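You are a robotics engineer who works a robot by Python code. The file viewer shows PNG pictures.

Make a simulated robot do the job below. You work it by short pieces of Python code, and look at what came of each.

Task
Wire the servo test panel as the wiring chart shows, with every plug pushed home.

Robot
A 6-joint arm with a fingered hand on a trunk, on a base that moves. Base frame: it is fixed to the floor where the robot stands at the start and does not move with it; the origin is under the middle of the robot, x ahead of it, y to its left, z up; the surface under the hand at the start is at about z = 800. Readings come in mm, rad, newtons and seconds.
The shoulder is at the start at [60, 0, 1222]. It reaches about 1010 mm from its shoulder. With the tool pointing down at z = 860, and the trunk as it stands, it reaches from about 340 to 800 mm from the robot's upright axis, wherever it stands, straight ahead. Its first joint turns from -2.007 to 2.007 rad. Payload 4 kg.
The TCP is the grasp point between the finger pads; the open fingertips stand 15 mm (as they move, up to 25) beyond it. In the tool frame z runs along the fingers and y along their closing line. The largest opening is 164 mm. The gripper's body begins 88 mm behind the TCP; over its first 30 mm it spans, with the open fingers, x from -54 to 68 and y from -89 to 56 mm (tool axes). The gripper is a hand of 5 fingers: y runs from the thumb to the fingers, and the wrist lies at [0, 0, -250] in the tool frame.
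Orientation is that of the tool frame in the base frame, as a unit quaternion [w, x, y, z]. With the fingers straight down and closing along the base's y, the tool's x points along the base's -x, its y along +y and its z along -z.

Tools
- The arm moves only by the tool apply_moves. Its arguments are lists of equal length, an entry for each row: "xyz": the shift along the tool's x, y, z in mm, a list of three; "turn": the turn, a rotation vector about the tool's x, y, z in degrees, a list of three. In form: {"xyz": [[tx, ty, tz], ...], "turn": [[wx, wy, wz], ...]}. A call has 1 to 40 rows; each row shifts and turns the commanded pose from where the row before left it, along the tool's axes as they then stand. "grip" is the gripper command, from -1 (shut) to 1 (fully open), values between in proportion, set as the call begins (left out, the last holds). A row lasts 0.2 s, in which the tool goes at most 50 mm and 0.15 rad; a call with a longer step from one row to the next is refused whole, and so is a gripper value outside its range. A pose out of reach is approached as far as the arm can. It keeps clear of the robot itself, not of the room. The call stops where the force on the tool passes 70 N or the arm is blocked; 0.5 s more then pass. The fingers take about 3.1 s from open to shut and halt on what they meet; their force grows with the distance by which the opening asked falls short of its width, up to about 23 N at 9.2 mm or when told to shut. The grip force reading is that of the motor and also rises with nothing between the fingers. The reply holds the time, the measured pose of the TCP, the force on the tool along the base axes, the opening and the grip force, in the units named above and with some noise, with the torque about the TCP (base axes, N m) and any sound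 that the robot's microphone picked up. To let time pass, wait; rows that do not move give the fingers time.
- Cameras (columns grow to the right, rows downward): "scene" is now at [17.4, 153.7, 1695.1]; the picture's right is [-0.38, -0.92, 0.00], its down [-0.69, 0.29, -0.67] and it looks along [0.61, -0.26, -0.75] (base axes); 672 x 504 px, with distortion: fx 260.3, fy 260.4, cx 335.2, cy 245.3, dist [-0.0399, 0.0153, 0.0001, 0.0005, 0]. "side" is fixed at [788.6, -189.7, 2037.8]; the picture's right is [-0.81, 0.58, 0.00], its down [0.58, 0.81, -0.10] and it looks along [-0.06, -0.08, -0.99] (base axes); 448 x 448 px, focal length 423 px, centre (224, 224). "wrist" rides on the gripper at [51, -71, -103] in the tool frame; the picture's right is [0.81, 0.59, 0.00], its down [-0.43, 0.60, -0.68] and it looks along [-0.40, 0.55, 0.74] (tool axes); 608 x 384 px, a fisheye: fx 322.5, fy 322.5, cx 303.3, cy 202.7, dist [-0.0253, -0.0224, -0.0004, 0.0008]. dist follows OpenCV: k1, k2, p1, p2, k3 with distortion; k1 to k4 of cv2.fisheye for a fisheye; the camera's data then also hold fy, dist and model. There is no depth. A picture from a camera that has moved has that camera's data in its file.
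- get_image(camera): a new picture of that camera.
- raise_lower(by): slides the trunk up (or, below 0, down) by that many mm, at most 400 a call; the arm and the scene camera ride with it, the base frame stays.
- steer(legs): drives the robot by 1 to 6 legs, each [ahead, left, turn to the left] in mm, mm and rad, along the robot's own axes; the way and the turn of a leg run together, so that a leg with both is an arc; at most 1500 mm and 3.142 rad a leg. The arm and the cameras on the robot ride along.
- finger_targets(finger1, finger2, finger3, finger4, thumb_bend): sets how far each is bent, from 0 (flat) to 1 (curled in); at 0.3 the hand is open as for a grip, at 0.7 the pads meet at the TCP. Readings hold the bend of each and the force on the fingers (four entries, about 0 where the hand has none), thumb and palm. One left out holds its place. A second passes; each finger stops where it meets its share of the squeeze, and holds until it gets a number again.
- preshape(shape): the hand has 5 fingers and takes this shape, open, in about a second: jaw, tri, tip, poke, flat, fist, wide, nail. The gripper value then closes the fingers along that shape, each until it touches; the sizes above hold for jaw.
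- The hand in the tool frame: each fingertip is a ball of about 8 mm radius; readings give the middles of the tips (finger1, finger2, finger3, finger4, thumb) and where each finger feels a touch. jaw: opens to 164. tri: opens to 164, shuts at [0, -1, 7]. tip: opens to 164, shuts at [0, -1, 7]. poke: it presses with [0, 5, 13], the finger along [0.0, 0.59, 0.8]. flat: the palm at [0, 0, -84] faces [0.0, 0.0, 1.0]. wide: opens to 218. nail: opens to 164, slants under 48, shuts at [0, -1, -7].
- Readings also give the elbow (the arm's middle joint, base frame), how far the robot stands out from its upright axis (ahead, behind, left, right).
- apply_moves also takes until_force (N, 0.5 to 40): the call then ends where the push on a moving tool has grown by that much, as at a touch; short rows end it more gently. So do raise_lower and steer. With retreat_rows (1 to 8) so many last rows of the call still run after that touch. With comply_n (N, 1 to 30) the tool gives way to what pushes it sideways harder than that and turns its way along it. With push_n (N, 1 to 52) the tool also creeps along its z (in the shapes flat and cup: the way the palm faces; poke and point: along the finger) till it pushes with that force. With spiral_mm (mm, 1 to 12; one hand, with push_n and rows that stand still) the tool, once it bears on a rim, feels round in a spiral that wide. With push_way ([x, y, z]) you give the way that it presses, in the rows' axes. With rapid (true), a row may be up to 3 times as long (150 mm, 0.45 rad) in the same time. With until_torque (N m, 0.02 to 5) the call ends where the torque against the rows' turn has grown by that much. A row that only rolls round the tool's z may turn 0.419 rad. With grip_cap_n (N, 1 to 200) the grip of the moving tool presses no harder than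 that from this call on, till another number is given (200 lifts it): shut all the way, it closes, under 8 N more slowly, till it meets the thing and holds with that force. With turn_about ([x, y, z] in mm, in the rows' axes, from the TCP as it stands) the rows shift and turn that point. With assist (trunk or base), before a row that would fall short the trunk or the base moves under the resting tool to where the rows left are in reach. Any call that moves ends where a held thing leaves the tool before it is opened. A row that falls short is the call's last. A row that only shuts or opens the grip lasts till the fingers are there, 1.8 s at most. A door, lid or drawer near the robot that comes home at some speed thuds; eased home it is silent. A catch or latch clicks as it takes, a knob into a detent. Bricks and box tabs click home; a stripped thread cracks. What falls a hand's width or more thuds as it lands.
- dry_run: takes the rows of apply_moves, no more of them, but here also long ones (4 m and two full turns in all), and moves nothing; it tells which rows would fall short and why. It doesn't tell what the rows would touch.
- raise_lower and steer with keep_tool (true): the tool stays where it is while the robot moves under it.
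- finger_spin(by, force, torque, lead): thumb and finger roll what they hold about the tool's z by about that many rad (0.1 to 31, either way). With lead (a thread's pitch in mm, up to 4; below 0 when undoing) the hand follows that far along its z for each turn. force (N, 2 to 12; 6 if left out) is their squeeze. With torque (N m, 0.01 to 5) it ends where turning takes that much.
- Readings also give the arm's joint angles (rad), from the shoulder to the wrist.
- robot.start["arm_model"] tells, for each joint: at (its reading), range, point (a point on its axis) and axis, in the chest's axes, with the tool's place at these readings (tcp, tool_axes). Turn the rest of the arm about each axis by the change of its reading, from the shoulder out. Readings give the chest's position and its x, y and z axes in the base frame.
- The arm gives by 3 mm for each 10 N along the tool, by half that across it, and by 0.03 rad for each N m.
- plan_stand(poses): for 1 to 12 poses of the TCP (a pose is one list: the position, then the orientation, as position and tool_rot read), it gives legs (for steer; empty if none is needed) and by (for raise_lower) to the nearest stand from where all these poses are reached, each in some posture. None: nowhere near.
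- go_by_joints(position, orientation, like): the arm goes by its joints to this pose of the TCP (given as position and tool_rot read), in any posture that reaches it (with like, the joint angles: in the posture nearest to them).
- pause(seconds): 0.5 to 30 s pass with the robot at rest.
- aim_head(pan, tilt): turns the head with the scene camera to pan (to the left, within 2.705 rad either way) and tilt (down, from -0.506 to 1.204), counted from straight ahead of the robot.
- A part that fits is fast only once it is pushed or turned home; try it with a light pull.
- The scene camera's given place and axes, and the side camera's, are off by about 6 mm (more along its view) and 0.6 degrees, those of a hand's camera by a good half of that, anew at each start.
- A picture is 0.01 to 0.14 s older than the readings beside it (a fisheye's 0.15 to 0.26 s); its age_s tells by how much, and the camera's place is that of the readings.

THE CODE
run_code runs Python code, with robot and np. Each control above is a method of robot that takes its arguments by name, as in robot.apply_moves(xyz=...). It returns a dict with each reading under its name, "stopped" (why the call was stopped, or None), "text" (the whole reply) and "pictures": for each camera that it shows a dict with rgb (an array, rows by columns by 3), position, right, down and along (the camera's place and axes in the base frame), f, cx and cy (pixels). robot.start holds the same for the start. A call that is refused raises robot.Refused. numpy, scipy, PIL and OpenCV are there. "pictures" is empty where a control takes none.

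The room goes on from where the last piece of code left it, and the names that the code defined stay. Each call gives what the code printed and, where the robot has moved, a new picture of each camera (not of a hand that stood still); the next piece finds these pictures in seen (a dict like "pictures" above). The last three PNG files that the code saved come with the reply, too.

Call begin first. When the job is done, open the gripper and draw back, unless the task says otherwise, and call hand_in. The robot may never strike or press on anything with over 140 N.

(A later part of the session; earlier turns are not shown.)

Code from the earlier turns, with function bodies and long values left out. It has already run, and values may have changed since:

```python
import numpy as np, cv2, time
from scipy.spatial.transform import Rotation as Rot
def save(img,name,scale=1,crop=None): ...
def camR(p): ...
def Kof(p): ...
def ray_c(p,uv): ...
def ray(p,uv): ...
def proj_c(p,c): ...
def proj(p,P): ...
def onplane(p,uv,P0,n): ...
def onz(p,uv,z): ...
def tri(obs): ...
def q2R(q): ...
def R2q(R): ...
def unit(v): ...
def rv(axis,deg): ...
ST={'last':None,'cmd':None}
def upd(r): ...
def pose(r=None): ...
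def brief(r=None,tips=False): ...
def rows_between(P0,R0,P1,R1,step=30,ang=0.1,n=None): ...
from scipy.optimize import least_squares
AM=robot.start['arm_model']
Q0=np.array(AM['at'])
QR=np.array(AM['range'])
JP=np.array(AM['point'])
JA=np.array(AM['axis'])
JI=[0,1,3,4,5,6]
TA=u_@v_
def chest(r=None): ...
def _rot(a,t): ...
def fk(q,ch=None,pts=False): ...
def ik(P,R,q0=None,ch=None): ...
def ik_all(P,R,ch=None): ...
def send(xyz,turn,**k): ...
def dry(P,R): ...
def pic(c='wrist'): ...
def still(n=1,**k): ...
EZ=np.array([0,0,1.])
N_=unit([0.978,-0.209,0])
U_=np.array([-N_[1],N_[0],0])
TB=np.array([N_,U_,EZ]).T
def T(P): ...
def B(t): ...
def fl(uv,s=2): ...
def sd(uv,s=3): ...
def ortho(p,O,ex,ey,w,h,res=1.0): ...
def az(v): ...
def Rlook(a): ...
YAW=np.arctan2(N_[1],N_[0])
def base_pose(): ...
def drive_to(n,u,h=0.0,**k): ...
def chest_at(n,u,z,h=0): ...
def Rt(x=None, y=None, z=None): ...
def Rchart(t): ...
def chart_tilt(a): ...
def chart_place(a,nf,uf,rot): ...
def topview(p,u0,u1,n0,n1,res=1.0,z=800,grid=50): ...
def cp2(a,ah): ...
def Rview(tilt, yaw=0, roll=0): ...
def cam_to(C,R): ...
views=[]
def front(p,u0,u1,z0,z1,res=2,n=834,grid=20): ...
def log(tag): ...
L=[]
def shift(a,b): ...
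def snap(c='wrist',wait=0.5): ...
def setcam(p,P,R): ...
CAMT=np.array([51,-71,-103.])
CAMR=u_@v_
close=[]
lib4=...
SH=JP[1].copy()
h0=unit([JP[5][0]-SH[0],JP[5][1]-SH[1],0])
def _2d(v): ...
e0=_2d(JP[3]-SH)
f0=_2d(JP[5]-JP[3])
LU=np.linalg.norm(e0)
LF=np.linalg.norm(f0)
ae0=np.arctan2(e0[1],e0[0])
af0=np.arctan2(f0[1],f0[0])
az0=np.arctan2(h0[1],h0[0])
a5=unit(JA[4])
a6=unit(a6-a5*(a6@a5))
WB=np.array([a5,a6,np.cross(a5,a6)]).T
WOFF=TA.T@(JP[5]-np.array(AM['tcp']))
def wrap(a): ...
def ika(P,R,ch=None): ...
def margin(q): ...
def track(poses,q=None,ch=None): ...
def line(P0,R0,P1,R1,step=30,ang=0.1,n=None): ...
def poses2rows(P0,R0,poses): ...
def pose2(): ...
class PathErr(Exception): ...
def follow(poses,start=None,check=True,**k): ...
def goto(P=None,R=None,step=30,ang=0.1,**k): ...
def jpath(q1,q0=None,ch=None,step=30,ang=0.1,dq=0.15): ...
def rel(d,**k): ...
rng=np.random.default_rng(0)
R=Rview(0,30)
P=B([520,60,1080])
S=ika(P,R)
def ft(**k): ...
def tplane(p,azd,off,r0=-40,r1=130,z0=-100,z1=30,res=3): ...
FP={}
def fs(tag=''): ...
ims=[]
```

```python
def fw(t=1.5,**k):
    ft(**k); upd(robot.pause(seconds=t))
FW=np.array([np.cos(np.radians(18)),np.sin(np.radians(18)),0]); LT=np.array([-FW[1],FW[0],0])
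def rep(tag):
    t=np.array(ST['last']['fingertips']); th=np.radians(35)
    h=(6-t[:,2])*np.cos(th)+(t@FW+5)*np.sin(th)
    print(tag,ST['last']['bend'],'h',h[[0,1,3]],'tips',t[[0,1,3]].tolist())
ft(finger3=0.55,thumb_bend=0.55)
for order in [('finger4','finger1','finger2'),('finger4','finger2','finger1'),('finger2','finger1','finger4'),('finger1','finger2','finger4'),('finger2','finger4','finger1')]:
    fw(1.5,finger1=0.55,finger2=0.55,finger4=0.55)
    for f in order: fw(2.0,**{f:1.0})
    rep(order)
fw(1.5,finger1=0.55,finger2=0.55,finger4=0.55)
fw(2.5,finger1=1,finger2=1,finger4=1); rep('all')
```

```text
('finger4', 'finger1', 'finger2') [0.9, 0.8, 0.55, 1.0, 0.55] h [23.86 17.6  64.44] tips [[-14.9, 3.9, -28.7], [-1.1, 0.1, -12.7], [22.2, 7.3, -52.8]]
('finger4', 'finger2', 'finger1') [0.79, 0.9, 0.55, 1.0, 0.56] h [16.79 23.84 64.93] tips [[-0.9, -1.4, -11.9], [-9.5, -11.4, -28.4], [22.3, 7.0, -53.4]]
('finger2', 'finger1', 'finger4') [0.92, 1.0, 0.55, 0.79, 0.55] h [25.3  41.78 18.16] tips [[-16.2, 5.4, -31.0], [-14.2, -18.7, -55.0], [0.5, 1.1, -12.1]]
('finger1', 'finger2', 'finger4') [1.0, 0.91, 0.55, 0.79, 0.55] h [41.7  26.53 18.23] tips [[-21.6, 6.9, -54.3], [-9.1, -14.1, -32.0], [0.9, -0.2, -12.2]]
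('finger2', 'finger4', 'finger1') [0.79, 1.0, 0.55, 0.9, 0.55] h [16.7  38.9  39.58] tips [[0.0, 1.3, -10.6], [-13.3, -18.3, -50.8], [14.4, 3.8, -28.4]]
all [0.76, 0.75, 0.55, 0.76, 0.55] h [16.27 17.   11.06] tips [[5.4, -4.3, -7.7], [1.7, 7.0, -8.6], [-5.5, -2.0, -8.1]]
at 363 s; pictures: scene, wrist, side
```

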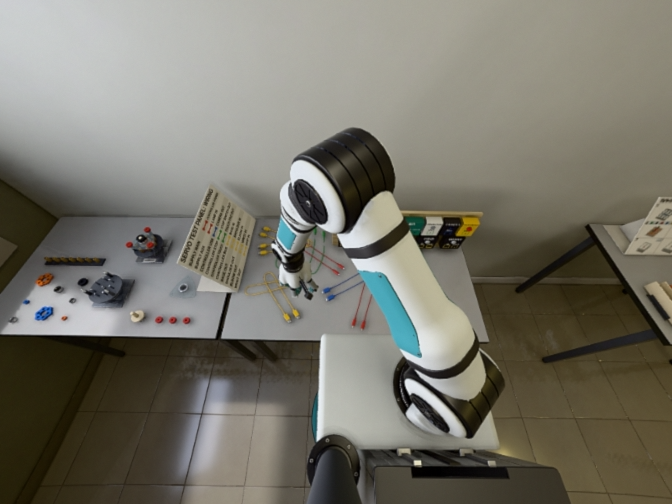

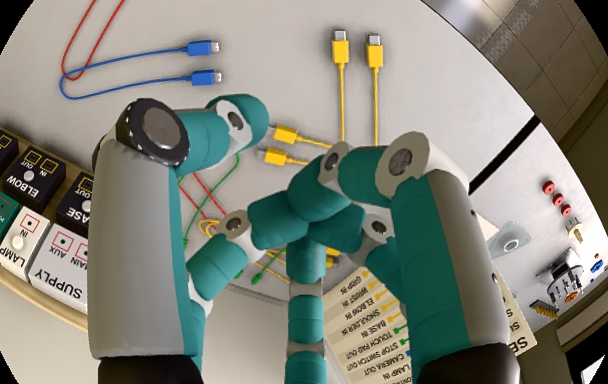

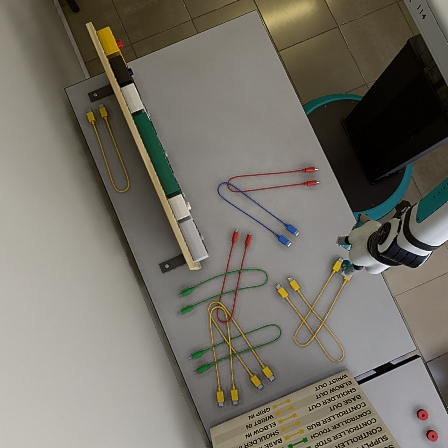

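```python
def tuck():
    fw(1.5,finger1=0.55,finger2=0.55,finger4=0.55,finger3=0.55,thumb_bend=0.55)
    for f in ('finger1','finger2','finger4'): fw(2.0,**{f:1.0})
    rep('tuck')
tuck()
def TG(th,w=16):
    """grasp frame in tool: origin, axes (X fwd, Y left, Z up)"""
    t=np.radians(th); X=np.cos(t)*FW+np.sin(t)*EZ; Zg=np.sin(t)*FW-np.cos(t)*EZ
    r=(w/2+8)/0.951
    return -0.309*r*FW+6*EZ, np.array([X,np.cross(Zg,X),Zg]).T
def toolG(Pg,yaw,th=35,w=16,pitch=0,roll=0):
    o,A=TG(th,w); Rg=TB@rv(EZ,yaw)@rv([0,1,0],pitch)@rv([1,0,0],roll); R=Rg@A.T
    return B(Pg)-R@o,R
for bn in(130,200,260):
  for z in(862,974):
    print(bn,z,ika(*toolG([815,-350,z],0),chest_at(bn,-300,1450)))
# close looks, tool near vertical, camera on the tip side of the plugs
def look(Ptab,azt,tilt=0,off=12):
    R=Rlook(np.degrees(YAW)+azt); ax=np.cross(EZ,rv(EZ,azt)@N_); R=rv(ax,-tilt)@R
    return B(Ptab),R
P,R=look([470,120,1000],25,0); goto(P,R)
P,R=look([500,125,835],25,0); goto(P,R,step=20); close.append(snap())
save(close[-1]['rgb'][::-1,::-1],'a.png',5,(200,200,420,370))
P,R=look([500,125,900],25,0); goto(P,R,step=20)
P,R=look([610,-45,900],-60,0); goto(P,R,step=20); P,R=look([610,-45,832],-60,0); goto(P,R,step=20); close.append(snap()); brief()
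save(close[-1]['rgb'][::-1,::-1],'b.png',5,(200,200,420,370))
```

```text
tuck [1.0, 0.91, 0.55, 0.79, 0.55] h [41.39 24.61 17.62] tips [[-21.6, 7.0, -53.9], [-9.0, -14.6, -29.7], [-0.5, 0.2, -12.3]]
130 862 [array([ 0.1 ,  1.44,  0.  ,  1.47,  2.98,  0.38, -1.82]), array([ 0.1 ,  1.44,  0.  ,  1.47, -0.16, -0.38,  1.32])]
130 974 [array([ 0.1 ,  1.13,  0.  ,  1.73,  2.96,  0.33, -1.8 ]), array([ 0.1 ,  1.13,  0.  ,  1.73, -0.18, -0.33,  1.34])]
200 862 [array([ 0.12,  1.39,  0.  ,  1.69,  3.01,  0.55, -1.87]), array([ 0.12,  1.39,  0.  ,  1.69, -0.13, -0.55,  1.27])]
200 974 [array([ 0.12,  1.08,  0.  ,  1.94,  2.99,  0.49, -1.85]), array([ 0.12,  1.08,  0.  ,  1.94, -0.15, -0.49,  1.29])]
260 862 [array([ 0.14,  1.38,  0.  ,  1.85,  3.02,  0.7 , -1.9 ]), array([ 0.14,  1.38,  0.  ,  1.85, -0.13, -0.7 ,  1.24])]
260 974 [array([ 0.14,  1.05,  0.  ,  2.11,  3.  ,  0.63, -1.89]), array([ 0.14,  1.05,  0.  ,  2.11, -0.14, -0.63,  1.25])]
t 385.9 pos [587.9, -170.3, 831.4] F [-0.6, 1.2, 0.2] T [0.02, 0.02, -0.02] w 60.3 gf 0.0 stop None q [-0.457, 1.4, 0.0, 1.553, 0.017, 0.183, 0.859]
  + ['mean force: [0.09, 0.12, -0.09]']
at 386 s; pictures: scene, wrist, side, a.png, b.png
```

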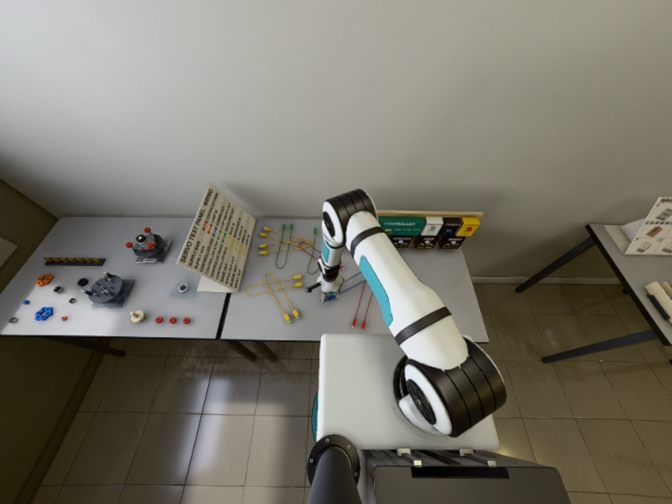

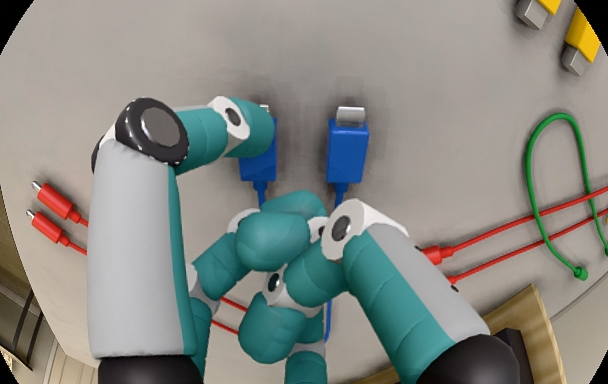

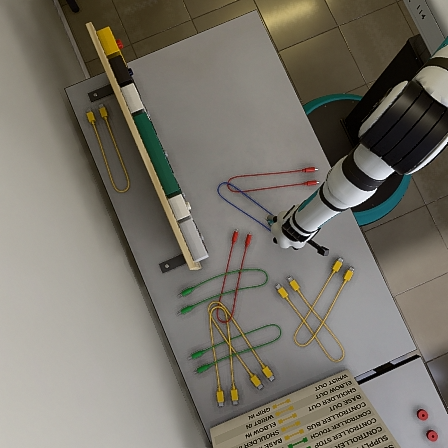

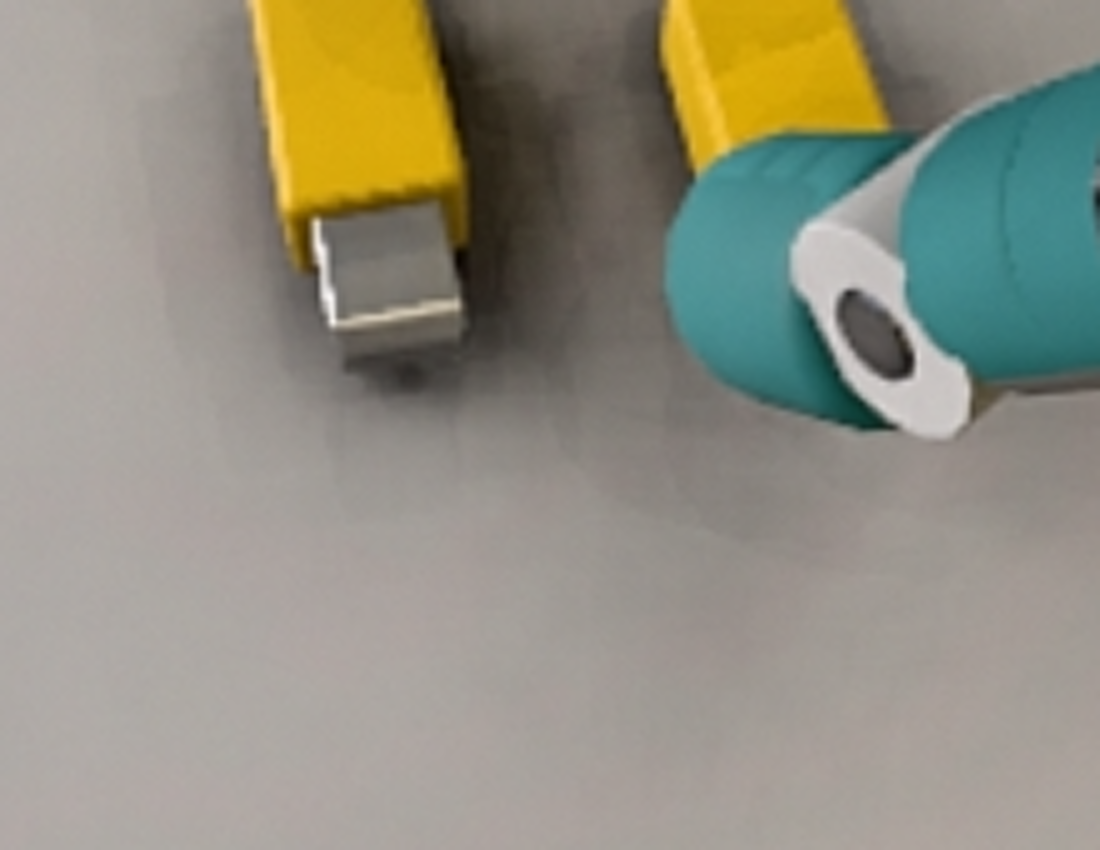

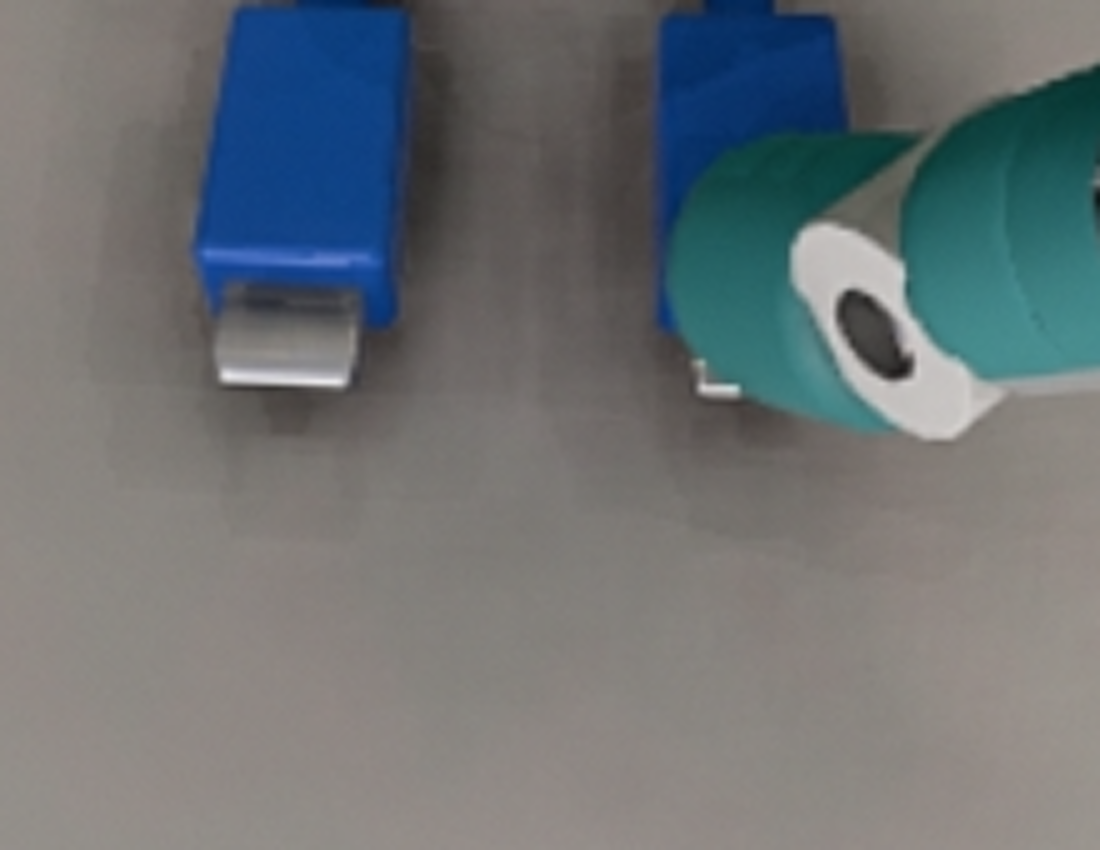

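```python
rel([0,0,200]); drive_to(200,-330); brief()
def jgo(P,R,sg=-1,**k):
    S=ika(P,R); q=[s for s in S if s[5]*sg>0][0]
    if margin(q)<0.05: raise PathErr(str(q))
    ps=jpath(q); r=send(*poses2rows(*pose2(),ps),**k)
    e=np.abs(np.array(r['joint angles'])-q).max()
    if e>0.08 and not r['stopped']: raise PathErr('joints %s want %s'%(r['joint angles'],q))
    return r
P,R=toolG([700,-330,1000],0,40); print(ika(P,R))
jgo(P,R); brief()
```

```text
base (array([ 200.82, -332.47]), np.float64(-0.005434852858335115)) None
t 389.9 pos [638.9, -271.1, 1027.8] F [0.2, -0.8, -0.2] T [0.02, 0.0, 0.0] w 60.3 gf 0.0 stop None q [-0.45, 0.871, 0.0, 1.932, 0.01, 0.337, 0.859]
[array([-0.02,  1.01,  0.  ,  2.32, -3.13,  0.89, -1.88]), array([-0.02,  1.01,  0.  ,  2.32,  0.01, -0.89,  1.26])]
t 392.9 pos [615.1, -467.4, 1006.8] F [-1.1, 0.7, 0.8] T [-0.01, -0.03, 0.0] w 60.3 gf 0.2 stop None q [-0.014, 1.018, 0.0, 2.325, -0.002, -0.902, 1.264]
  + ["joints allow a turn about the tool's z of: [1.745, -4.189]"]
at 393 s; pictures: scene, wrist, side
```

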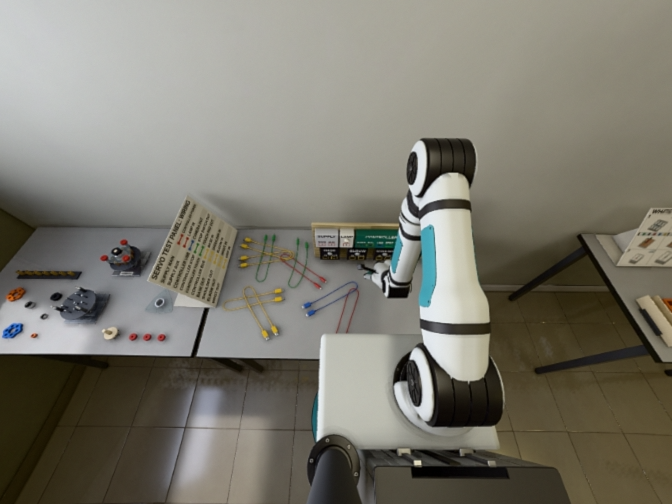

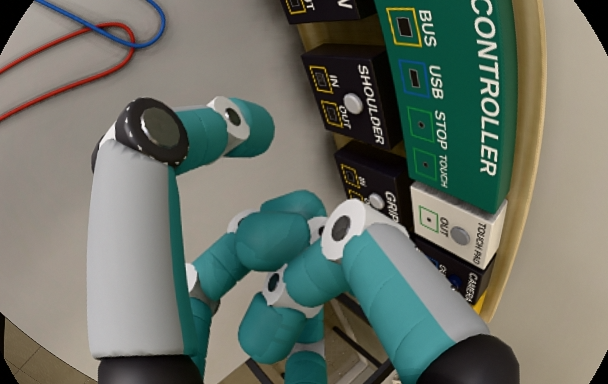

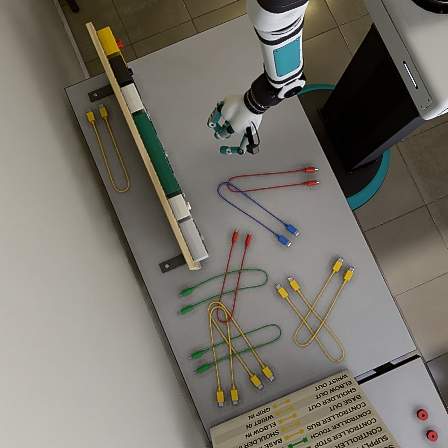

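```python
cal=[]
plan=[(770,-330,930,45,0,0),(770,-330,930,50,-50,0),(770,-330,930,55,-108,0),(770,-330,930,50,-170,0),
      (760,-480,940,50,-170,-10),(770,-480,930,55,-108,0),(780,-480,920,45,-10,10),(780,-600,920,45,0,0),(770,-620,930,55,-60,-10),(720,-600,940,50,-108,0),(785,-560,960,55,-108,0),
      (700,-400,960,45,-108,0),(700,-400,960,45,-20,15),(785,-250,960,55,-108,0),(770,-200,930,45,0,0),(780,-130,930,45,-20,10),(760,-140,930,55,-108,10),(760,-160,940,50,-160,10),(700,-200,960,45,-108,0)]
for n,u,z,th,roll,yaw in plan:
    P,R=toolG([n,u,z],yaw,th); R=R@rv(EZ,roll)
    try:
        goto(P,R,ang=0.12)
    except PathErr as e:
        print('skip',n,u,z,e); continue
    cal.append(snap())
print(len(cal)); brief()
save(np.vstack([np.hstack([cv2.resize(p['rgb'],None,fx=.5,fy=.5,interpolation=cv2.INTER_AREA) for p in cal[i:i+4]]) for i in range(0,16,4)]),'a.png')
```

```text
19
t 444.7 pos [643.1, -340.7, 968.0] F [0.1, 0.4, -0.3] T [0.0, 0.0, -0.02] w 60.3 gf 0.1 stop None q [-0.471, 1.18, 0.0, 2.169, 0.389, -0.977, -0.518]
  + ['mean force: [-0.02, -0.34, -0.24]']
at 445 s; pictures: scene, wrist, side, a.png
```

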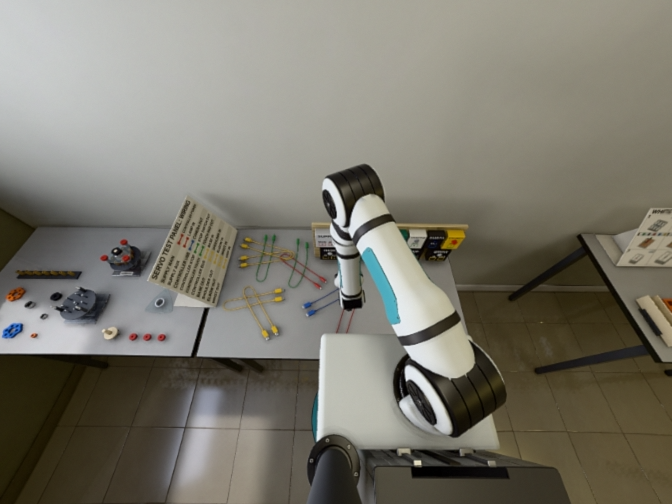

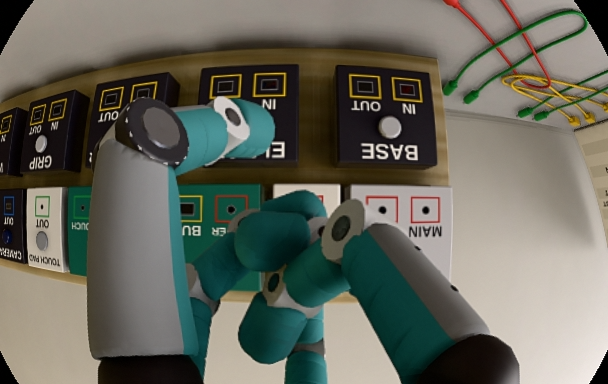

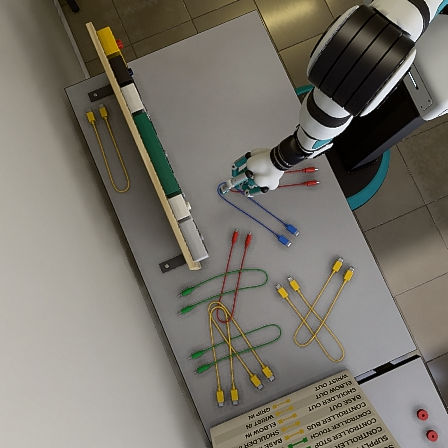

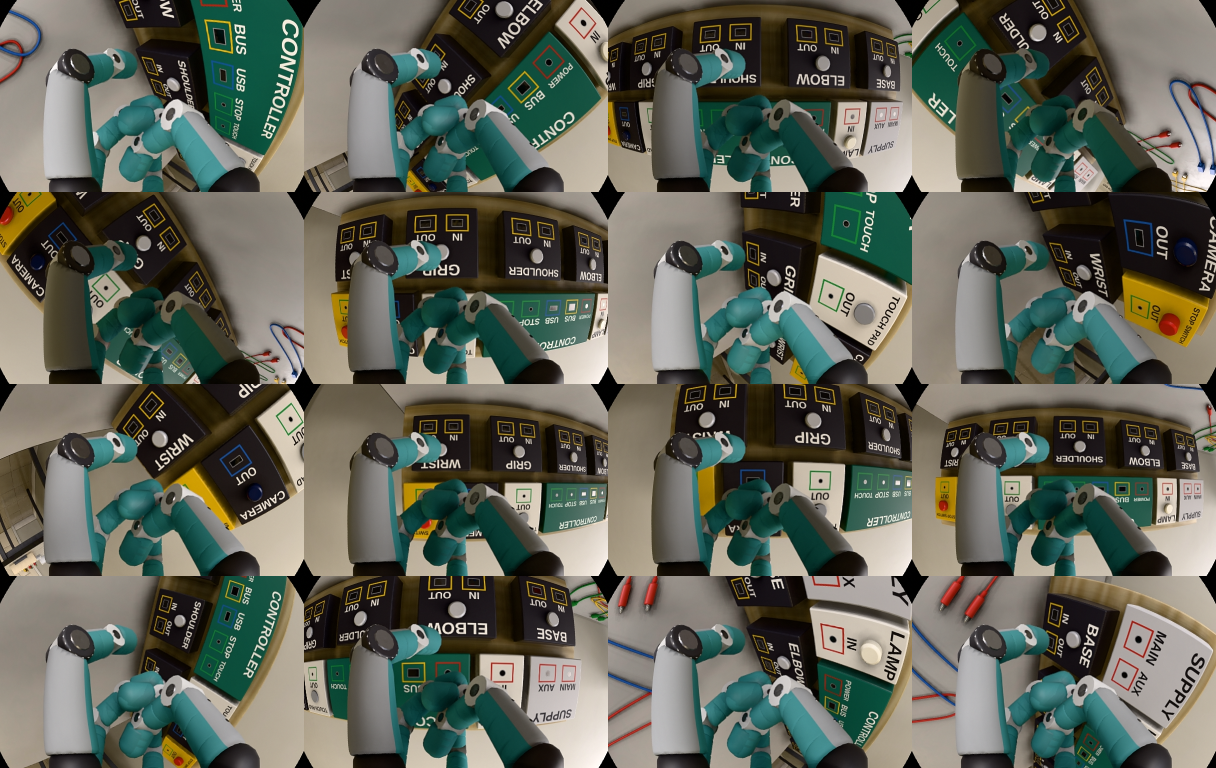

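```python
SOCK=dict(MAIN=(-92,973.5,'r'),AUX=(-132,973.5,'r'),LAMP=(-196,973.5,'r'),POWER=(-260,973.5,'r'),BUS=(-299,973.5,'y'),USB=(-338.5,973.5,'b'),STOP=(-379,973.5,'g'),TOUCH=(-419,973.5,'g'),
 PAD=(-488,973.5,'g'),CAM=(-568,973,'b'),SW=(-650,973,'g'),BASE_IN=(-104,862,'y'),BASE_OUT=(-144,862,'y'),ELB_IN=(-229.5,862,'y'),ELB_OUT=(-269.5,862,'y'),SH_IN=(-353,862,'y'),SH_OUT=(-393,862,'y'),
 GRIP_IN=(-477.5,862,'y'),GRIP_OUT=(-517.5,862,'y'),WR_IN=(-604,861.5,'y'),WR_OUT=(-644,861.5,'y'))
SP={k:np.array([834,v[0],v[1]],float) for k,v in SOCK.items()}
def chan(im,c):
    a=im.astype(np.float32); r,g,b=a[...,0],a[...,1],a[...,2]
    return {'r':r-g,'y':r-b,'b':b-r,'g':g-(r+b)/2}[c]
def frame_tpl(res=4,w=27.3,h=21.9,lw=0.9):
    xs=(np.arange(int(33*res)+1)-int(33*res)/2)/res; ys=(np.arange(int(27*res)+1)-int(27*res)/2)/res; X,Y=np.meshgrid(xs,ys)
    d=np.maximum(np.abs(X)-w/2,np.abs(Y)-h/2); return np.exp(-d**2/(2*lw**2)).astype(np.float32),(d>-3.2).astype(np.float32)
FT,FM=frame_tpl()
def subpix(m):
    _,s,_,(x,y)=cv2.minMaxLoc(m); dx=dy=0
    if 0<x<m.shape[1]-1: dx=0.5*(m[y,x-1]-m[y,x+1])/(m[y,x-1]-2*m[y,x]+m[y,x+1]-1e-9)
    if 0<y<m.shape[0]-1: dy=0.5*(m[y-1,x]-m[y+1,x])/(m[y-1,x]-2*m[y,x]+m[y+1,x]-1e-9)
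    return x+dx,y+dy,s
def det_sock(p,k,rng=7):
    S=SP[k]; c=proj(p,[B(S+[0,a*15,b*12]) for a in(-1,1) for b in(-1,1)])
    if (c<2).any() or (c[:,0]>605).any() or (c[:,1]>381).any() or (B(S)-p['position'])@p['along']<20: return None
    W,H=33+2*rng,27+2*rng
    im=ortho(p,B(S+[0,W/2,H/2]),-U_,-EZ,W+.2,H+.2,4); f=chan(im,SOCK[k][2])
    if k=='SW': f=-im[...,0].astype(np.float32)
    m=np.nan_to_num(cv2.matchTemplate(f,FT,cv2.TM_CCOEFF_NORMED,mask=FM),posinf=0,neginf=0); x,y,s=subpix(m)
    X=S+[0,-(x/4-rng),-(y/4-rng)]
    return proj(p,B(X))[0],s,X,im
obs=[]
for i,p in enumerate(cal):
    for k in SP:
        d=det_sock(p,k)
        if d and d[1]>0.72 and np.linalg.norm(p['position']-B(SP[k]))<330: obs.append((i,k,d[0],d[1],d[2]))
print(len(obs),{k:sum(o[1]==k for o in obs) for k in SP})
keys=list(SP)
from scipy.sparse import lil_matrix
def BA(cal,obs):
    nv=len(cal)
    def unpack(x): return x[:3],x[3:6],x[6:6+63].reshape(21,3),x[69:].reshape(nv,6)
    def f(x):
        dt,dr,S,V=unpack(x); Cr=CAMR@Rot.from_rotvec(dr/100).as_matrix(); out=[]
        Rs=[p['tool'][1]@Rot.from_rotvec(V[i,3:]/1000).as_matrix() for i,p in enumerate(cal)]
        c=np.array([(Rs[i]@Cr).T@(B(SP[k]+S[keys.index(k)])-(cal[i]['tool'][0]+V[i,:3]+Rs[i]@(CAMT+dt))) for i,k,*_ in obs])
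        e=proj_c(cal[0],c)-np.array([o[2] for o in obs])
        return np.r_[e.ravel()/0.25,(V[:,:3]/0.5).ravel(),(V[:,3:]/1.2).ravel(),S.ravel()/5,dt/5,dr/1]
    s=least_squares(f,np.zeros(69+6*nv),loss='soft_l1'); return unpack(s.x),f(s.x)[:2*len(obs)].reshape(-1,2)*0.25
(dt,dr,S,V),e=BA(cal,obs)
print(dt,np.degrees(dr/100),'rms',np.sqrt((e**2).mean()),np.sort(np.linalg.norm(e,axis=1))[-8:]); print(V.std(0))
for k,s in zip(keys,S): print(k,SP[k]+s)
```

```text
118 {'MAIN': 4, 'AUX': 4, 'LAMP': 4, 'POWER': 8, 'BUS': 8, 'USB': 6, 'STOP': 4, 'TOUCH': 6, 'PAD': 7, 'CAM': 3, 'SW': 0, 'BASE_IN': 6, 'BASE_OUT': 5, 'ELB_IN': 6, 'ELB_OUT': 7, 'SH_IN': 10, 'SH_OUT': 8, 'GRIP_IN': 9, 'GRIP_OUT': 5, 'WR_IN': 4, 'WR_OUT': 4}
[ 0.17 -1.7   4.29] [-0.25 -0.04 -0.15] rms 0.06539054656381584 [0.14 0.14 0.14 0.15 0.21 0.21 0.24 0.53]
[0.28 0.38 0.22 0.24 0.27 0.38]
MAIN [833.02 -93.07 970.37]
AUX [ 832.87 -133.07  970.34]
LAMP [ 832.51 -197.17  970.27]
POWER [ 832.27 -259.92  970.24]
BUS [ 832.13 -299.92  970.21]
USB [ 832.04 -339.93  970.2 ]
STOP [ 832.01 -379.85  970.17]
TOUCH [ 831.82 -419.8   970.13]
PAD [ 831.63 -489.71  970.09]
CAM [ 831.3  -569.64  970.04]
SW [ 834. -650.  973.]
BASE_IN [ 833.04 -105.04  860.5 ]
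BASE_OUT [ 832.85 -145.04  860.48]
ELB_IN [ 832.52 -229.91  860.41]
ELB_OUT [ 832.37 -269.88  860.37]
SH_IN [ 832.04 -354.77  860.31]
SH_OUT [ 832.01 -394.7   860.21]
GRIP_IN [ 831.73 -479.58  860.15]
GRIP_OUT [ 831.6  -519.57  860.15]
WR_IN [ 831.03 -604.42  860.12]
WR_OUT [ 831.21 -644.52  859.9 ]
at 445 s; pictures: none, as the robot has not moved
```

```python
CAMT=CAMT+dt; CAMR=CAMR@Rot.from_rotvec(dr/100).as_matrix()
CAMR0=CAMR@Rot.from_rotvec(dr/100).as_matrix().T; CAMT0=np.array([51,-71,-103.])
for k,s in zip(keys,S): SP[k]=SP[k]+s
SP['SW']=np.array([831.05,-650.5,970.0])
def snap(c='wrist',wait=0.5):
    if wait: upd(robot.pause(seconds=wait))
    p=pic(c)
    if c=='wrist':
        r=ST['last']; P,R=pose(); Pk,Rk=fk(r['joint angles']); Rc=camR(p)@CAMR0.T; Pc=p['position']-Rc@CAMT0
        Rm=Rot.from_matrix([R,Rk,Rc]).mean().as_matrix(); Pm=(P+Pk+Pc)/3
        p['raw']=(P,R,Pk,Rk,Pc,Rc); p['tool']=(Pm,Rm); p['tips']=np.array(r['fingertips']); p['q']=r['joint angles']
        setcam(p,Pm,Rm)
    return p
for i,p in enumerate(cal):
    P,R=p['tool']; p['tool']=(P+V[i,:3],R@Rot.from_rotvec(V[i,3:]/1000).as_matrix()); setcam(p,*p['tool'])
for p in close+views+L: setcam(p,*p['tool'])
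for j,nm in((0,'tcp'),(2,'fk'),(4,'cam')):
    e=np.array([T(p['raw'][j]-p['tool'][0]) for p in cal]); er=np.array([Rot.from_matrix(p['tool'][1].T@p['raw'][j+1]).as_rotvec()*1000 for p in cal]); print(nm,e.mean(0),e.std(0),er.mean(0),er.std(0))
for p in (cal[7],cal[9],cal[11],views[2],L[3]):
    print([(k,np.round(d[1],2),d[2]-SP[k]) for k in('SW','CAM') for d in [det_sock(p,k)] if d])
def patch(p,O,yaw,w=60,h=30,res=10,z=None):
    ex=TB@rv(EZ,yaw)@[1,0,0]; ey=-(TB@rv(EZ,yaw)@[0,1,0]); im=ortho(p,B(O)-ex*w/2-ey*h/2,ex,ey,w,h,res)
    for x in range(-w//2,w//2,5):
        for y in range(-h//2,h//2,5): cv2.circle(im,(int((x+w/2)*res),int((y+h/2)*res)),1,(255,0,255),-1)
    return im
a=np.vstack([np.hstack([patch(close[i],[492,140,z],-152) for i in(1,2)]) for z in(810,814)])
b=np.hstack([patch(close[3],[620,-22,z],110) for z in(809,812)])
save(np.vstack([a,b]),'a.png')
save(np.hstack([ortho(cal[5],B(SP['SH_IN']+[0,15,12]),-U_,-EZ,30,24,12),ortho(cal[0],B(SP['USB']+[0,15,12]),-U_,-EZ,30,24,12),ortho(cal[6],B(SP['PAD']+[0,15,12]),-U_,-EZ,30,24,12),ortho(cal[14],B(SP['LAMP']+[0,15,12]),-U_,-EZ,30,24,12)]),'b.png')
```

```text
tcp [ 0.61 -0.25 -0.25] [0.51 0.58 0.52] [0.44 0.58 0.12] [1.1  0.79 1.16]
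fk [-0.41 -0.01  0.27] [0.82 0.7  0.72] [-0.03  0.46  0.01] [1.12 0.83 0.68]
cam [-0.31  0.17 -0.1 ] [0.65 0.73 0.67] [-0.4  -1.04 -0.14] [0.67 0.8  0.64]
[('SW', np.float64(0.94), array([0.  , 0.5 , 0.01])), ('CAM', np.float64(0.93), array([ 0.  , -0.06, -0.01]))]
[('SW', np.float64(0.23), array([0.  , 1.09, 0.18])), ('CAM', np.float64(0.1), array([ 0.  ,  0.62, -0.29]))]
[('SW', np.float64(0.89), array([ 0. ,  1.2, -0.1])), ('CAM', np.float64(0.05), array([ 0.  ,  3.16, -5.59]))]
[('SW', np.float64(0.91), array([ 0.  ,  0.12, -0.41])), ('CAM', np.float64(0.89), array([ 0.  , -0.76, -0.49]))]
[('SW', np.float64(0.9), array([ 0.  ,  0.17, -0.44])), ('CAM', np.float64(0.89), array([ 0.  , -0.71, -0.54]))]
at 445 s; pictures: a.png, b.png
```

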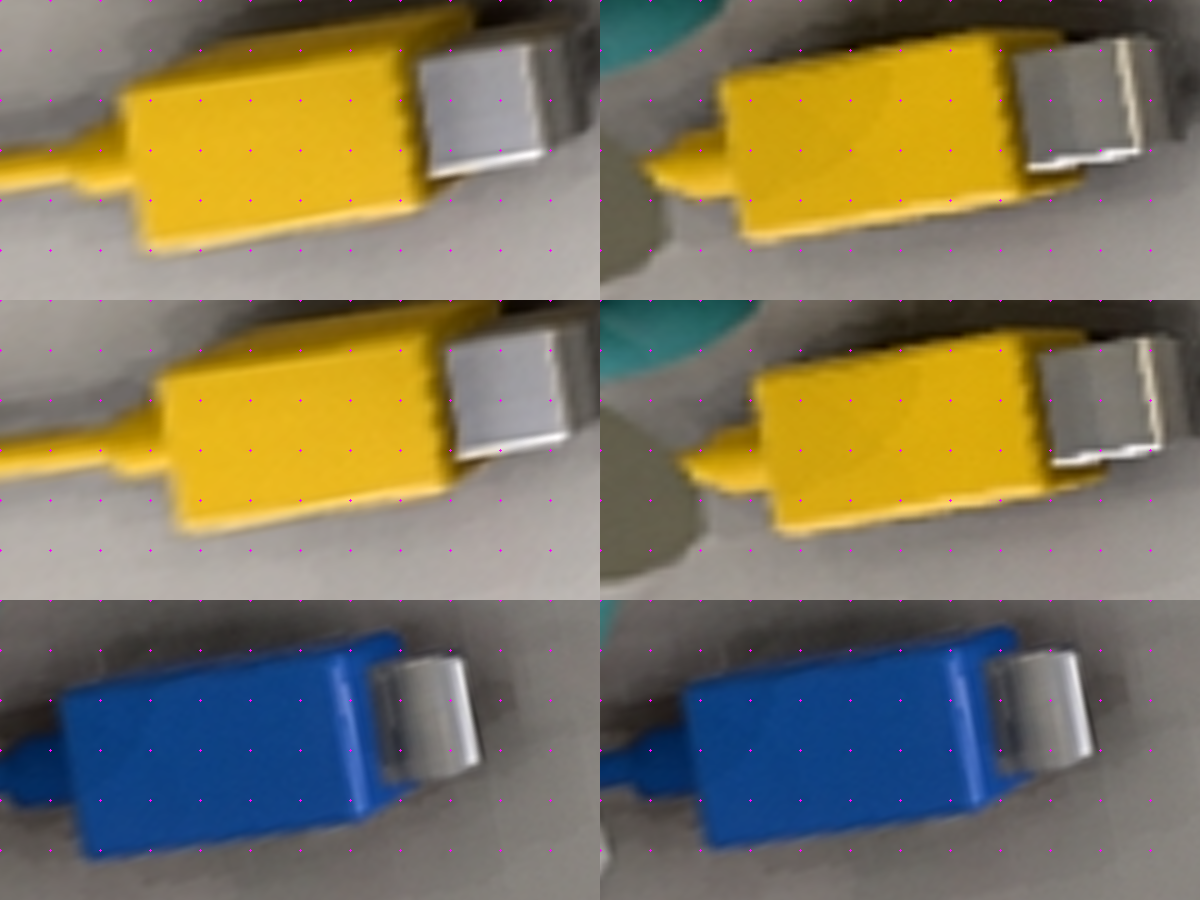

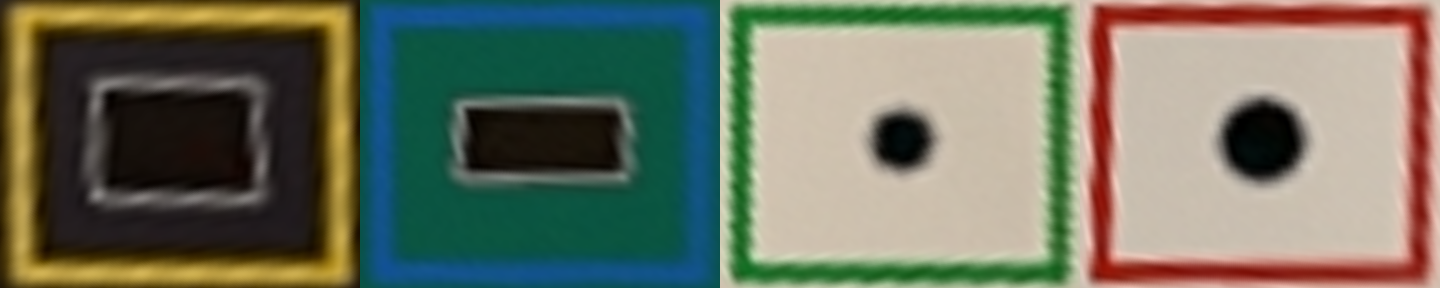

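```python
SP['SW']=np.array([831.05,-649.8,970.0])
lib5 = r'''
from scipy.spatial import ConvexHull
# plug frame: origin at the middle of the body's front face, X forward, Z up
DIM=dict(y=dict(L=28.,W=16.,H=13.,tl=14.,tw=11.7,th=8.,rr=3.3,rl=8.),b=dict(L=28.,W=16.5,H=10.,tl=12.,tw=12.,th=4.5,rr=3.3,rl=8.),
         r=dict(L=26.,W=12.,H=12.,tl=10.,tw=5.5,th=5.5,rr=3.3,rl=8.),g=dict(L=26.,W=12.,H=12.,tl=14.,tw=3.5,th=3.5,rr=3.3,rl=8.))
def boxv(x0,x1,w,h,c=0.0):
    if c==0: return np.array([[x,y,z] for x in(x0,x1) for y in(-w/2,w/2) for z in(-h/2,h/2)])
    return np.vstack([boxv(x0+c,x1-c,w-2*c,h),boxv(x0+c,x1-c,w,h-2*c),boxv(x0,x1,w-2*c,h-2*c)])
def cylv(x0,x1,r,r1=None,n=20):
    a=np.arange(n)*2*np.pi/n; r1=r if r1 is None else r1
    return np.vstack([np.c_[np.full(n,x0),r*np.cos(a),r*np.sin(a)],np.c_[np.full(n,x1),r1*np.cos(a),r1*np.sin(a)]])
def parts(c,D=None):
    D=D or DIM[c]
    if c in 'yb': body=boxv(-D['L'],0,D['W'],D['H'],0.5); tip=boxv(0,D['tl'],D['tw'],D['th'],0)
    else: body=cylv(-D['L'],0,D['W']/2); tip=cylv(0,D['tl'],D['tw']/2)
    return body,tip,cylv(-D['L']-D['rl'],-D['L'],D['rr'])
def hull2(uv): return uv[ConvexHull(uv).vertices]
def sdpoly(poly,XY):
    e=np.roll(poly,-1,0)-poly; l=np.linalg.norm(e,axis=1); k=l>1e-6; nrm=np.c_[e[k,1],-e[k,0]]/l[k,None]
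    return (XY@nrm.T-(poly[k]*nrm).sum(1)).max(1)
def sig(x): return 0.5*(1+np.tanh(x))
def softcol(im,c):
    a=im.astype(np.float32); r,g,b=a[...,0],a[...,1],a[...,2]; s=r+g+b+30
    v={'y':(np.minimum(r,g*1.3)-b)/s,'r':(r-np.maximum(g,b))/s,'b':(b-np.maximum(r,g))/s,'g':(g-np.maximum(r,b))/s}[c]
    lo,hi={'y':(0.08,0.36),'r':(0.06,0.36),'b':(0.02,0.22),'g':(0.03,0.22)}[c]
    return np.clip((v-lo)/(hi-lo),0,1)
AZF=np.radians([-18,54,126,198,-90])
_BT=np.array([[0,116,-10,96,-36,81,-58],[.3,91,6,86,-22,74,-53],[.5,52,7,60,-17,64,-47],[.6,29,7,45,-15,57,-45],[.7,8,7,25,-16,40,-43],[.8,-8.5,-8,13,-21,37,-44],[.9,-17,-28,4,-30,34,-44],[1,-21,-50,-1,-41,31,-46]])
def finger_pts(tips):
    out=[]
    for t,a in zip(tips,AZF):
        er=np.array([np.cos(a),np.sin(a),0]); r=t@er
        j=[np.interp(-r,-_BT[:,1],_BT[:,k]) for k in(3,4,5,6)]
        out.append(np.array([t,er*j[0]+EZ*j[1],er*j[2]+EZ*j[3],er*47-EZ*97]))
    return out
def handmask(p,which=(0,1,3,4),rad=9.5):
    m=np.zeros(p['rgb'].shape[:2],np.uint8); P,R=p['tool']; F=finger_pts(p['tips'])
    for i in which:
        for a,b in zip(F[i],F[i][1:]):
            for s in np.linspace(0,1,12):
                X=P+R@(a+(b-a)*s); d=np.linalg.norm(X-p['position']); uv=proj(p,X)[0]
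                cv2.circle(m,(int(round(uv[0])),int(round(uv[1]))),int(p['f']*np.arcsin(min(rad/d,1))*1.03+0.5),1,-1)
    return m
def plug_polys(p,c,O,A,D=None): return [hull2(proj(p,O+v@A.T)) for v in parts(c,D)]
def plug_roi(p,c,O,A,mar=7,which=(0,1,3,4),rad=9.5,extra=None):
    b,t,r=plug_polys(p,c,O,A); lo=np.maximum(np.floor(b.min(0)-mar),0).astype(int); hi=np.minimum(np.ceil(b.max(0)+mar),[p['rgb'].shape[1]-1,p['rgb'].shape[0]-1]).astype(int)
    X,Y=np.meshgrid(np.arange(lo[0],hi[0]+1),np.arange(lo[1],hi[1]+1)); XY=np.c_[X.ravel(),Y.ravel()]
    k=sdpoly(b,XY)<mar
    D=DIM[c]; cab=hull2(proj(p,O+cylv(-D['L']-30,-D['L']-D['rl']+2,7)@A.T)); k&=~((sdpoly(cab,XY)<0)&(sdpoly(b,XY)>2))
    if 'tips' in p: k&=handmask(p,which,rad)[XY[:,1],XY[:,0]]==0
    if extra is not None: k&=extra[XY[:,1],XY[:,0]]==0
    XY=XY[k]; return XY.astype(float),softcol(p['rgb'],c)[XY[:,1],XY[:,0]]
def plug_res(p,c,O,A,roi,D=None,s=1.0):
    XY,a=roi; b,t,r=plug_polys(p,c,O,A,D); m=sig(-np.minimum(sdpoly(b,XY),sdpoly(r,XY))/s)
    if (p['position']-O)@A[:,0]>0: m=m*sig(sdpoly(t,XY)/s)
    return m-a
def flatpose(x,c,D=None,roll=0):
    D=D or DIM[c]; return B([x[0],x[1],ZT+(D['H'] if roll==0 else D['W'])/2]),TB@rv(EZ,x[2])@rv([1,0,0],roll)
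def fit_flat(ps,c,x,roll=0):
    x=np.array(x,float)
    for s,mar in((4,18),(2,9),(1,5)):
        rois=[plug_roi(p,c,*flatpose(x,c,roll=roll),mar=mar) for p in ps]
        f=lambda y:np.concatenate([plug_res(p,c,*flatpose(y,c,roll=roll),roi,s=s) for p,roi in zip(ps,rois)])
        x0=x.copy(); r=least_squares(lambda d:f(x0+d-1),np.ones(3),loss='soft_l1',f_scale=0.3,diff_step=0.05,max_nfev=30); x=x0+r.x-1
    return x,float(np.sqrt((r.fun**2).mean())),len(r.fun)
def overlay(p,c,O,A,half=45,sc=5,cen=None,marks=()):
    cc=proj(p,O-A[:,0]*6)[0] if cen is None else np.array(cen); x0,y0=int(cc[0]-half),int(cc[1]-half)
    M=np.array([[sc,0,-x0*sc],[0,sc,-y0*sc]],np.float32); im=cv2.warpAffine(p['rgb'],M,(2*half*sc,2*half*sc),flags=cv2.INTER_CUBIC)
    f=lambda uv:np.round((uv-[x0,y0])*sc).astype(np.int32)
    for pl,col in zip(plug_polys(p,c,O,A)[:2],[(255,0,255),(0,255,255)]): cv2.polylines(im,[f(pl)],True,col,1,cv2.LINE_AA)
    for X in marks: cv2.drawMarker(im,tuple(int(v) for v in f(proj(p,X)[0])),(255,255,255),cv2.MARKER_CROSS,9,1)
    return im
ZT=800.
'''
open('lib5.py','w').write(lib5); exec(lib5)
def fit_dims(c,items,names,fitz=False):
    # items: list of (pics,x)
    xs=[fit_flat(ps,c,x)[0] for ps,x in items]
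    for it in range(2):
        rois=[[plug_roi(p,c,*flatpose(x,c),mar=5) for p in ps] for (ps,_),x in zip(items,xs)]
        D0=dict(DIM[c])
        def un(v):
            D=dict(D0); 
            for i,nm in enumerate(names): D[nm]=D0[nm]+v[i]-1
            if c in 'rg': D['H']=D['W']; D['th']=D['tw']
            return D,[x+v[len(names)+3*j:len(names)+3*j+3]-1 for j,x in enumerate(xs)]
        def f(v):
            D,X=un(v); return np.concatenate([plug_res(p,c,*flatpose(x,c,D),roi,D) for (ps,_),x,rr in zip(items,X,rois) for p,roi in zip(ps,rr)])
        r=least_squares(f,np.ones(len(names)+3*len(xs)),loss='soft_l1',f_scale=0.3,diff_step=0.03,max_nfev=30); D,xs=un(r.x); DIM[c].update(D)
    print(c,{k:round(float(v),2) for k,v in DIM[c].items()},xs,np.sqrt((r.fun**2).mean())); return xs
xs=fit_dims('y',[([close[1]],[485,137,-146]),([close[2]],[485,137,-146]),([close[1]],[498,99,-146])],['L','W','H','rr'])
xb=fit_dims('b',[([close[3]],[618,-18,118]),([close[3]],[582,-36,118])],['L','W','H','rr'])
save(np.hstack([overlay(close[1],'y',*flatpose(xs[0],'y')),overlay(close[2],'y',*flatpose(xs[1],'y')),overlay(close[3],'b',*flatpose(xb[0],'b'))]),'a.png')
```

```text
y {'L': 28.01, 'W': 17.49, 'H': 11.82, 'tl': 14.0, 'tw': 11.7, 'th': 8.0, 'rr': 4.16, 'rl': 8.0} [array([ 482.96,  131.23, -143.25]), array([ 483.44,  130.82, -143.35]), array([ 500.54,   94.49, -145.59])] 0.11268430554786969
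b {'L': 29.21, 'W': 16.88, 'H': 11.13, 'tl': 12.0, 'tw': 12.0, 'th': 4.5, 'rr': 3.74, 'rl': 8.0} [array([615.67, -16.04, 118.6 ]), array([580.01, -35.5 , 117.77])] 0.055998840059781924
at 445 s; pictures: a.png
```

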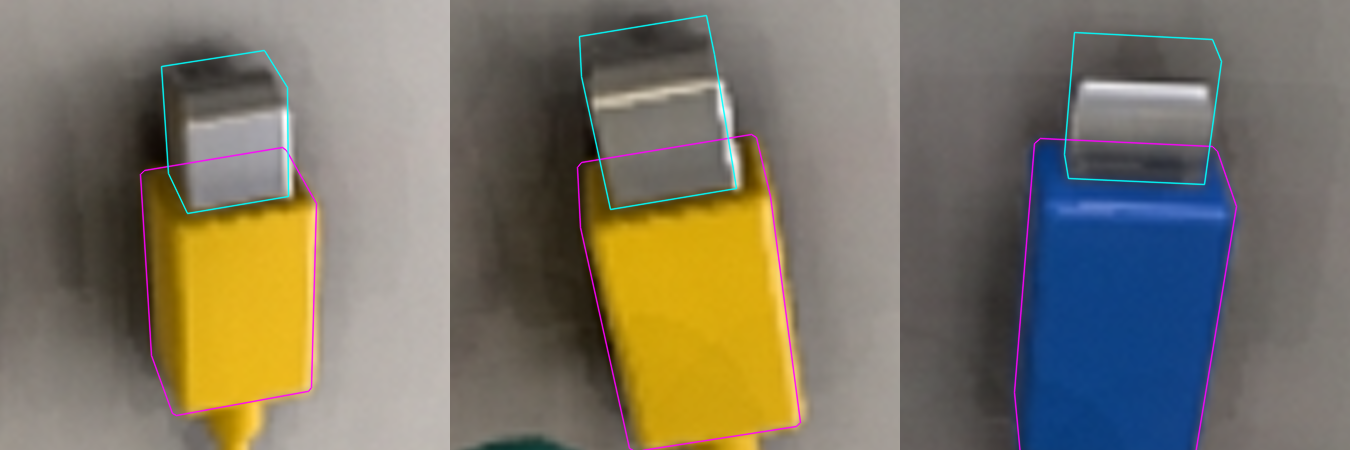

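```python
def softcol(im,c):
    a=im.astype(np.float32); r,g,b=a[...,0],a[...,1],a[...,2]; s=r+g+b+30
    v={'y':np.minimum(r,g*1.35)-b-0.05*s,'r':r-np.maximum(g,b)-0.04*s,'b':b-np.maximum(r,g*0.9),'g':g-np.maximum(r,b*1.25)}[c]
    mx=cv2.dilate(v,cv2.getStructuringElement(cv2.MORPH_ELLIPSE,(5,5))); mx=np.maximum(mx,np.maximum({'y':0.2,'r':0.2,'b':0.12,'g':0.12}[c]*s,22))
    return np.clip((v/mx-0.1)/0.75,0,1)
DIM['y'].update(W=16,H=12,tl=13); DIM['b'].update(W=16,H=10,tl=9)
xs=fit_dims('y',[([close[1]],xs[0]),([close[2]],xs[1]),([close[1]],xs[2])],['L','W','H','rr'])
xb=fit_dims('b',[([close[3]],xb[0]),([close[3]],xb[1])],['L','W','H','rr'])
xr=fit_dims('r',[([cal[14],cal[15]],[738,-101,-128]),([cal[14],cal[15]],[706,-78,-128])],['L','W','rr'])
save(np.vstack([np.hstack([overlay(close[1],'y',*flatpose(xs[0],'y')),overlay(close[2],'y',*flatpose(xs[1],'y')),overlay(close[3],'b',*flatpose(xb[0],'b'))]),
  np.hstack([overlay(cal[14],'r',*flatpose(xr[0],'r')),overlay(cal[15],'r',*flatpose(xr[0],'r')),overlay(cal[15],'r',*flatpose(xr[1],'r'))])]),'a.png')
```

```text
y {'L': 27.03, 'W': 16.93, 'H': 12.97, 'tl': 13.0, 'tw': 11.7, 'th': 8.0, 'rr': 3.79, 'rl': 8.0} [array([ 482.9 ,  131.29, -143.21]), array([ 483.21,  131.15, -142.96]), array([ 500.37,   94.64, -145.59])] 0.09787475736753344
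b {'L': 29.01, 'W': 17.04, 'H': 11.49, 'tl': 9.0, 'tw': 12.0, 'th': 4.5, 'rr': 3.77, 'rl': 8.0} [array([615.59, -16.02, 118.6 ]), array([580.07, -35.39, 117.65])] 0.06284357745360247
r {'L': 27.57, 'W': 13.1, 'H': 13.1, 'tl': 10.0, 'tw': 5.5, 'th': 5.5, 'rr': 3.67, 'rl': 8.0} [array([ 735.61, -104.95, -130.09]), array([ 703.49,  -81.72, -129.93])] 0.05128474688469505
at 445 s; pictures: a.png
```

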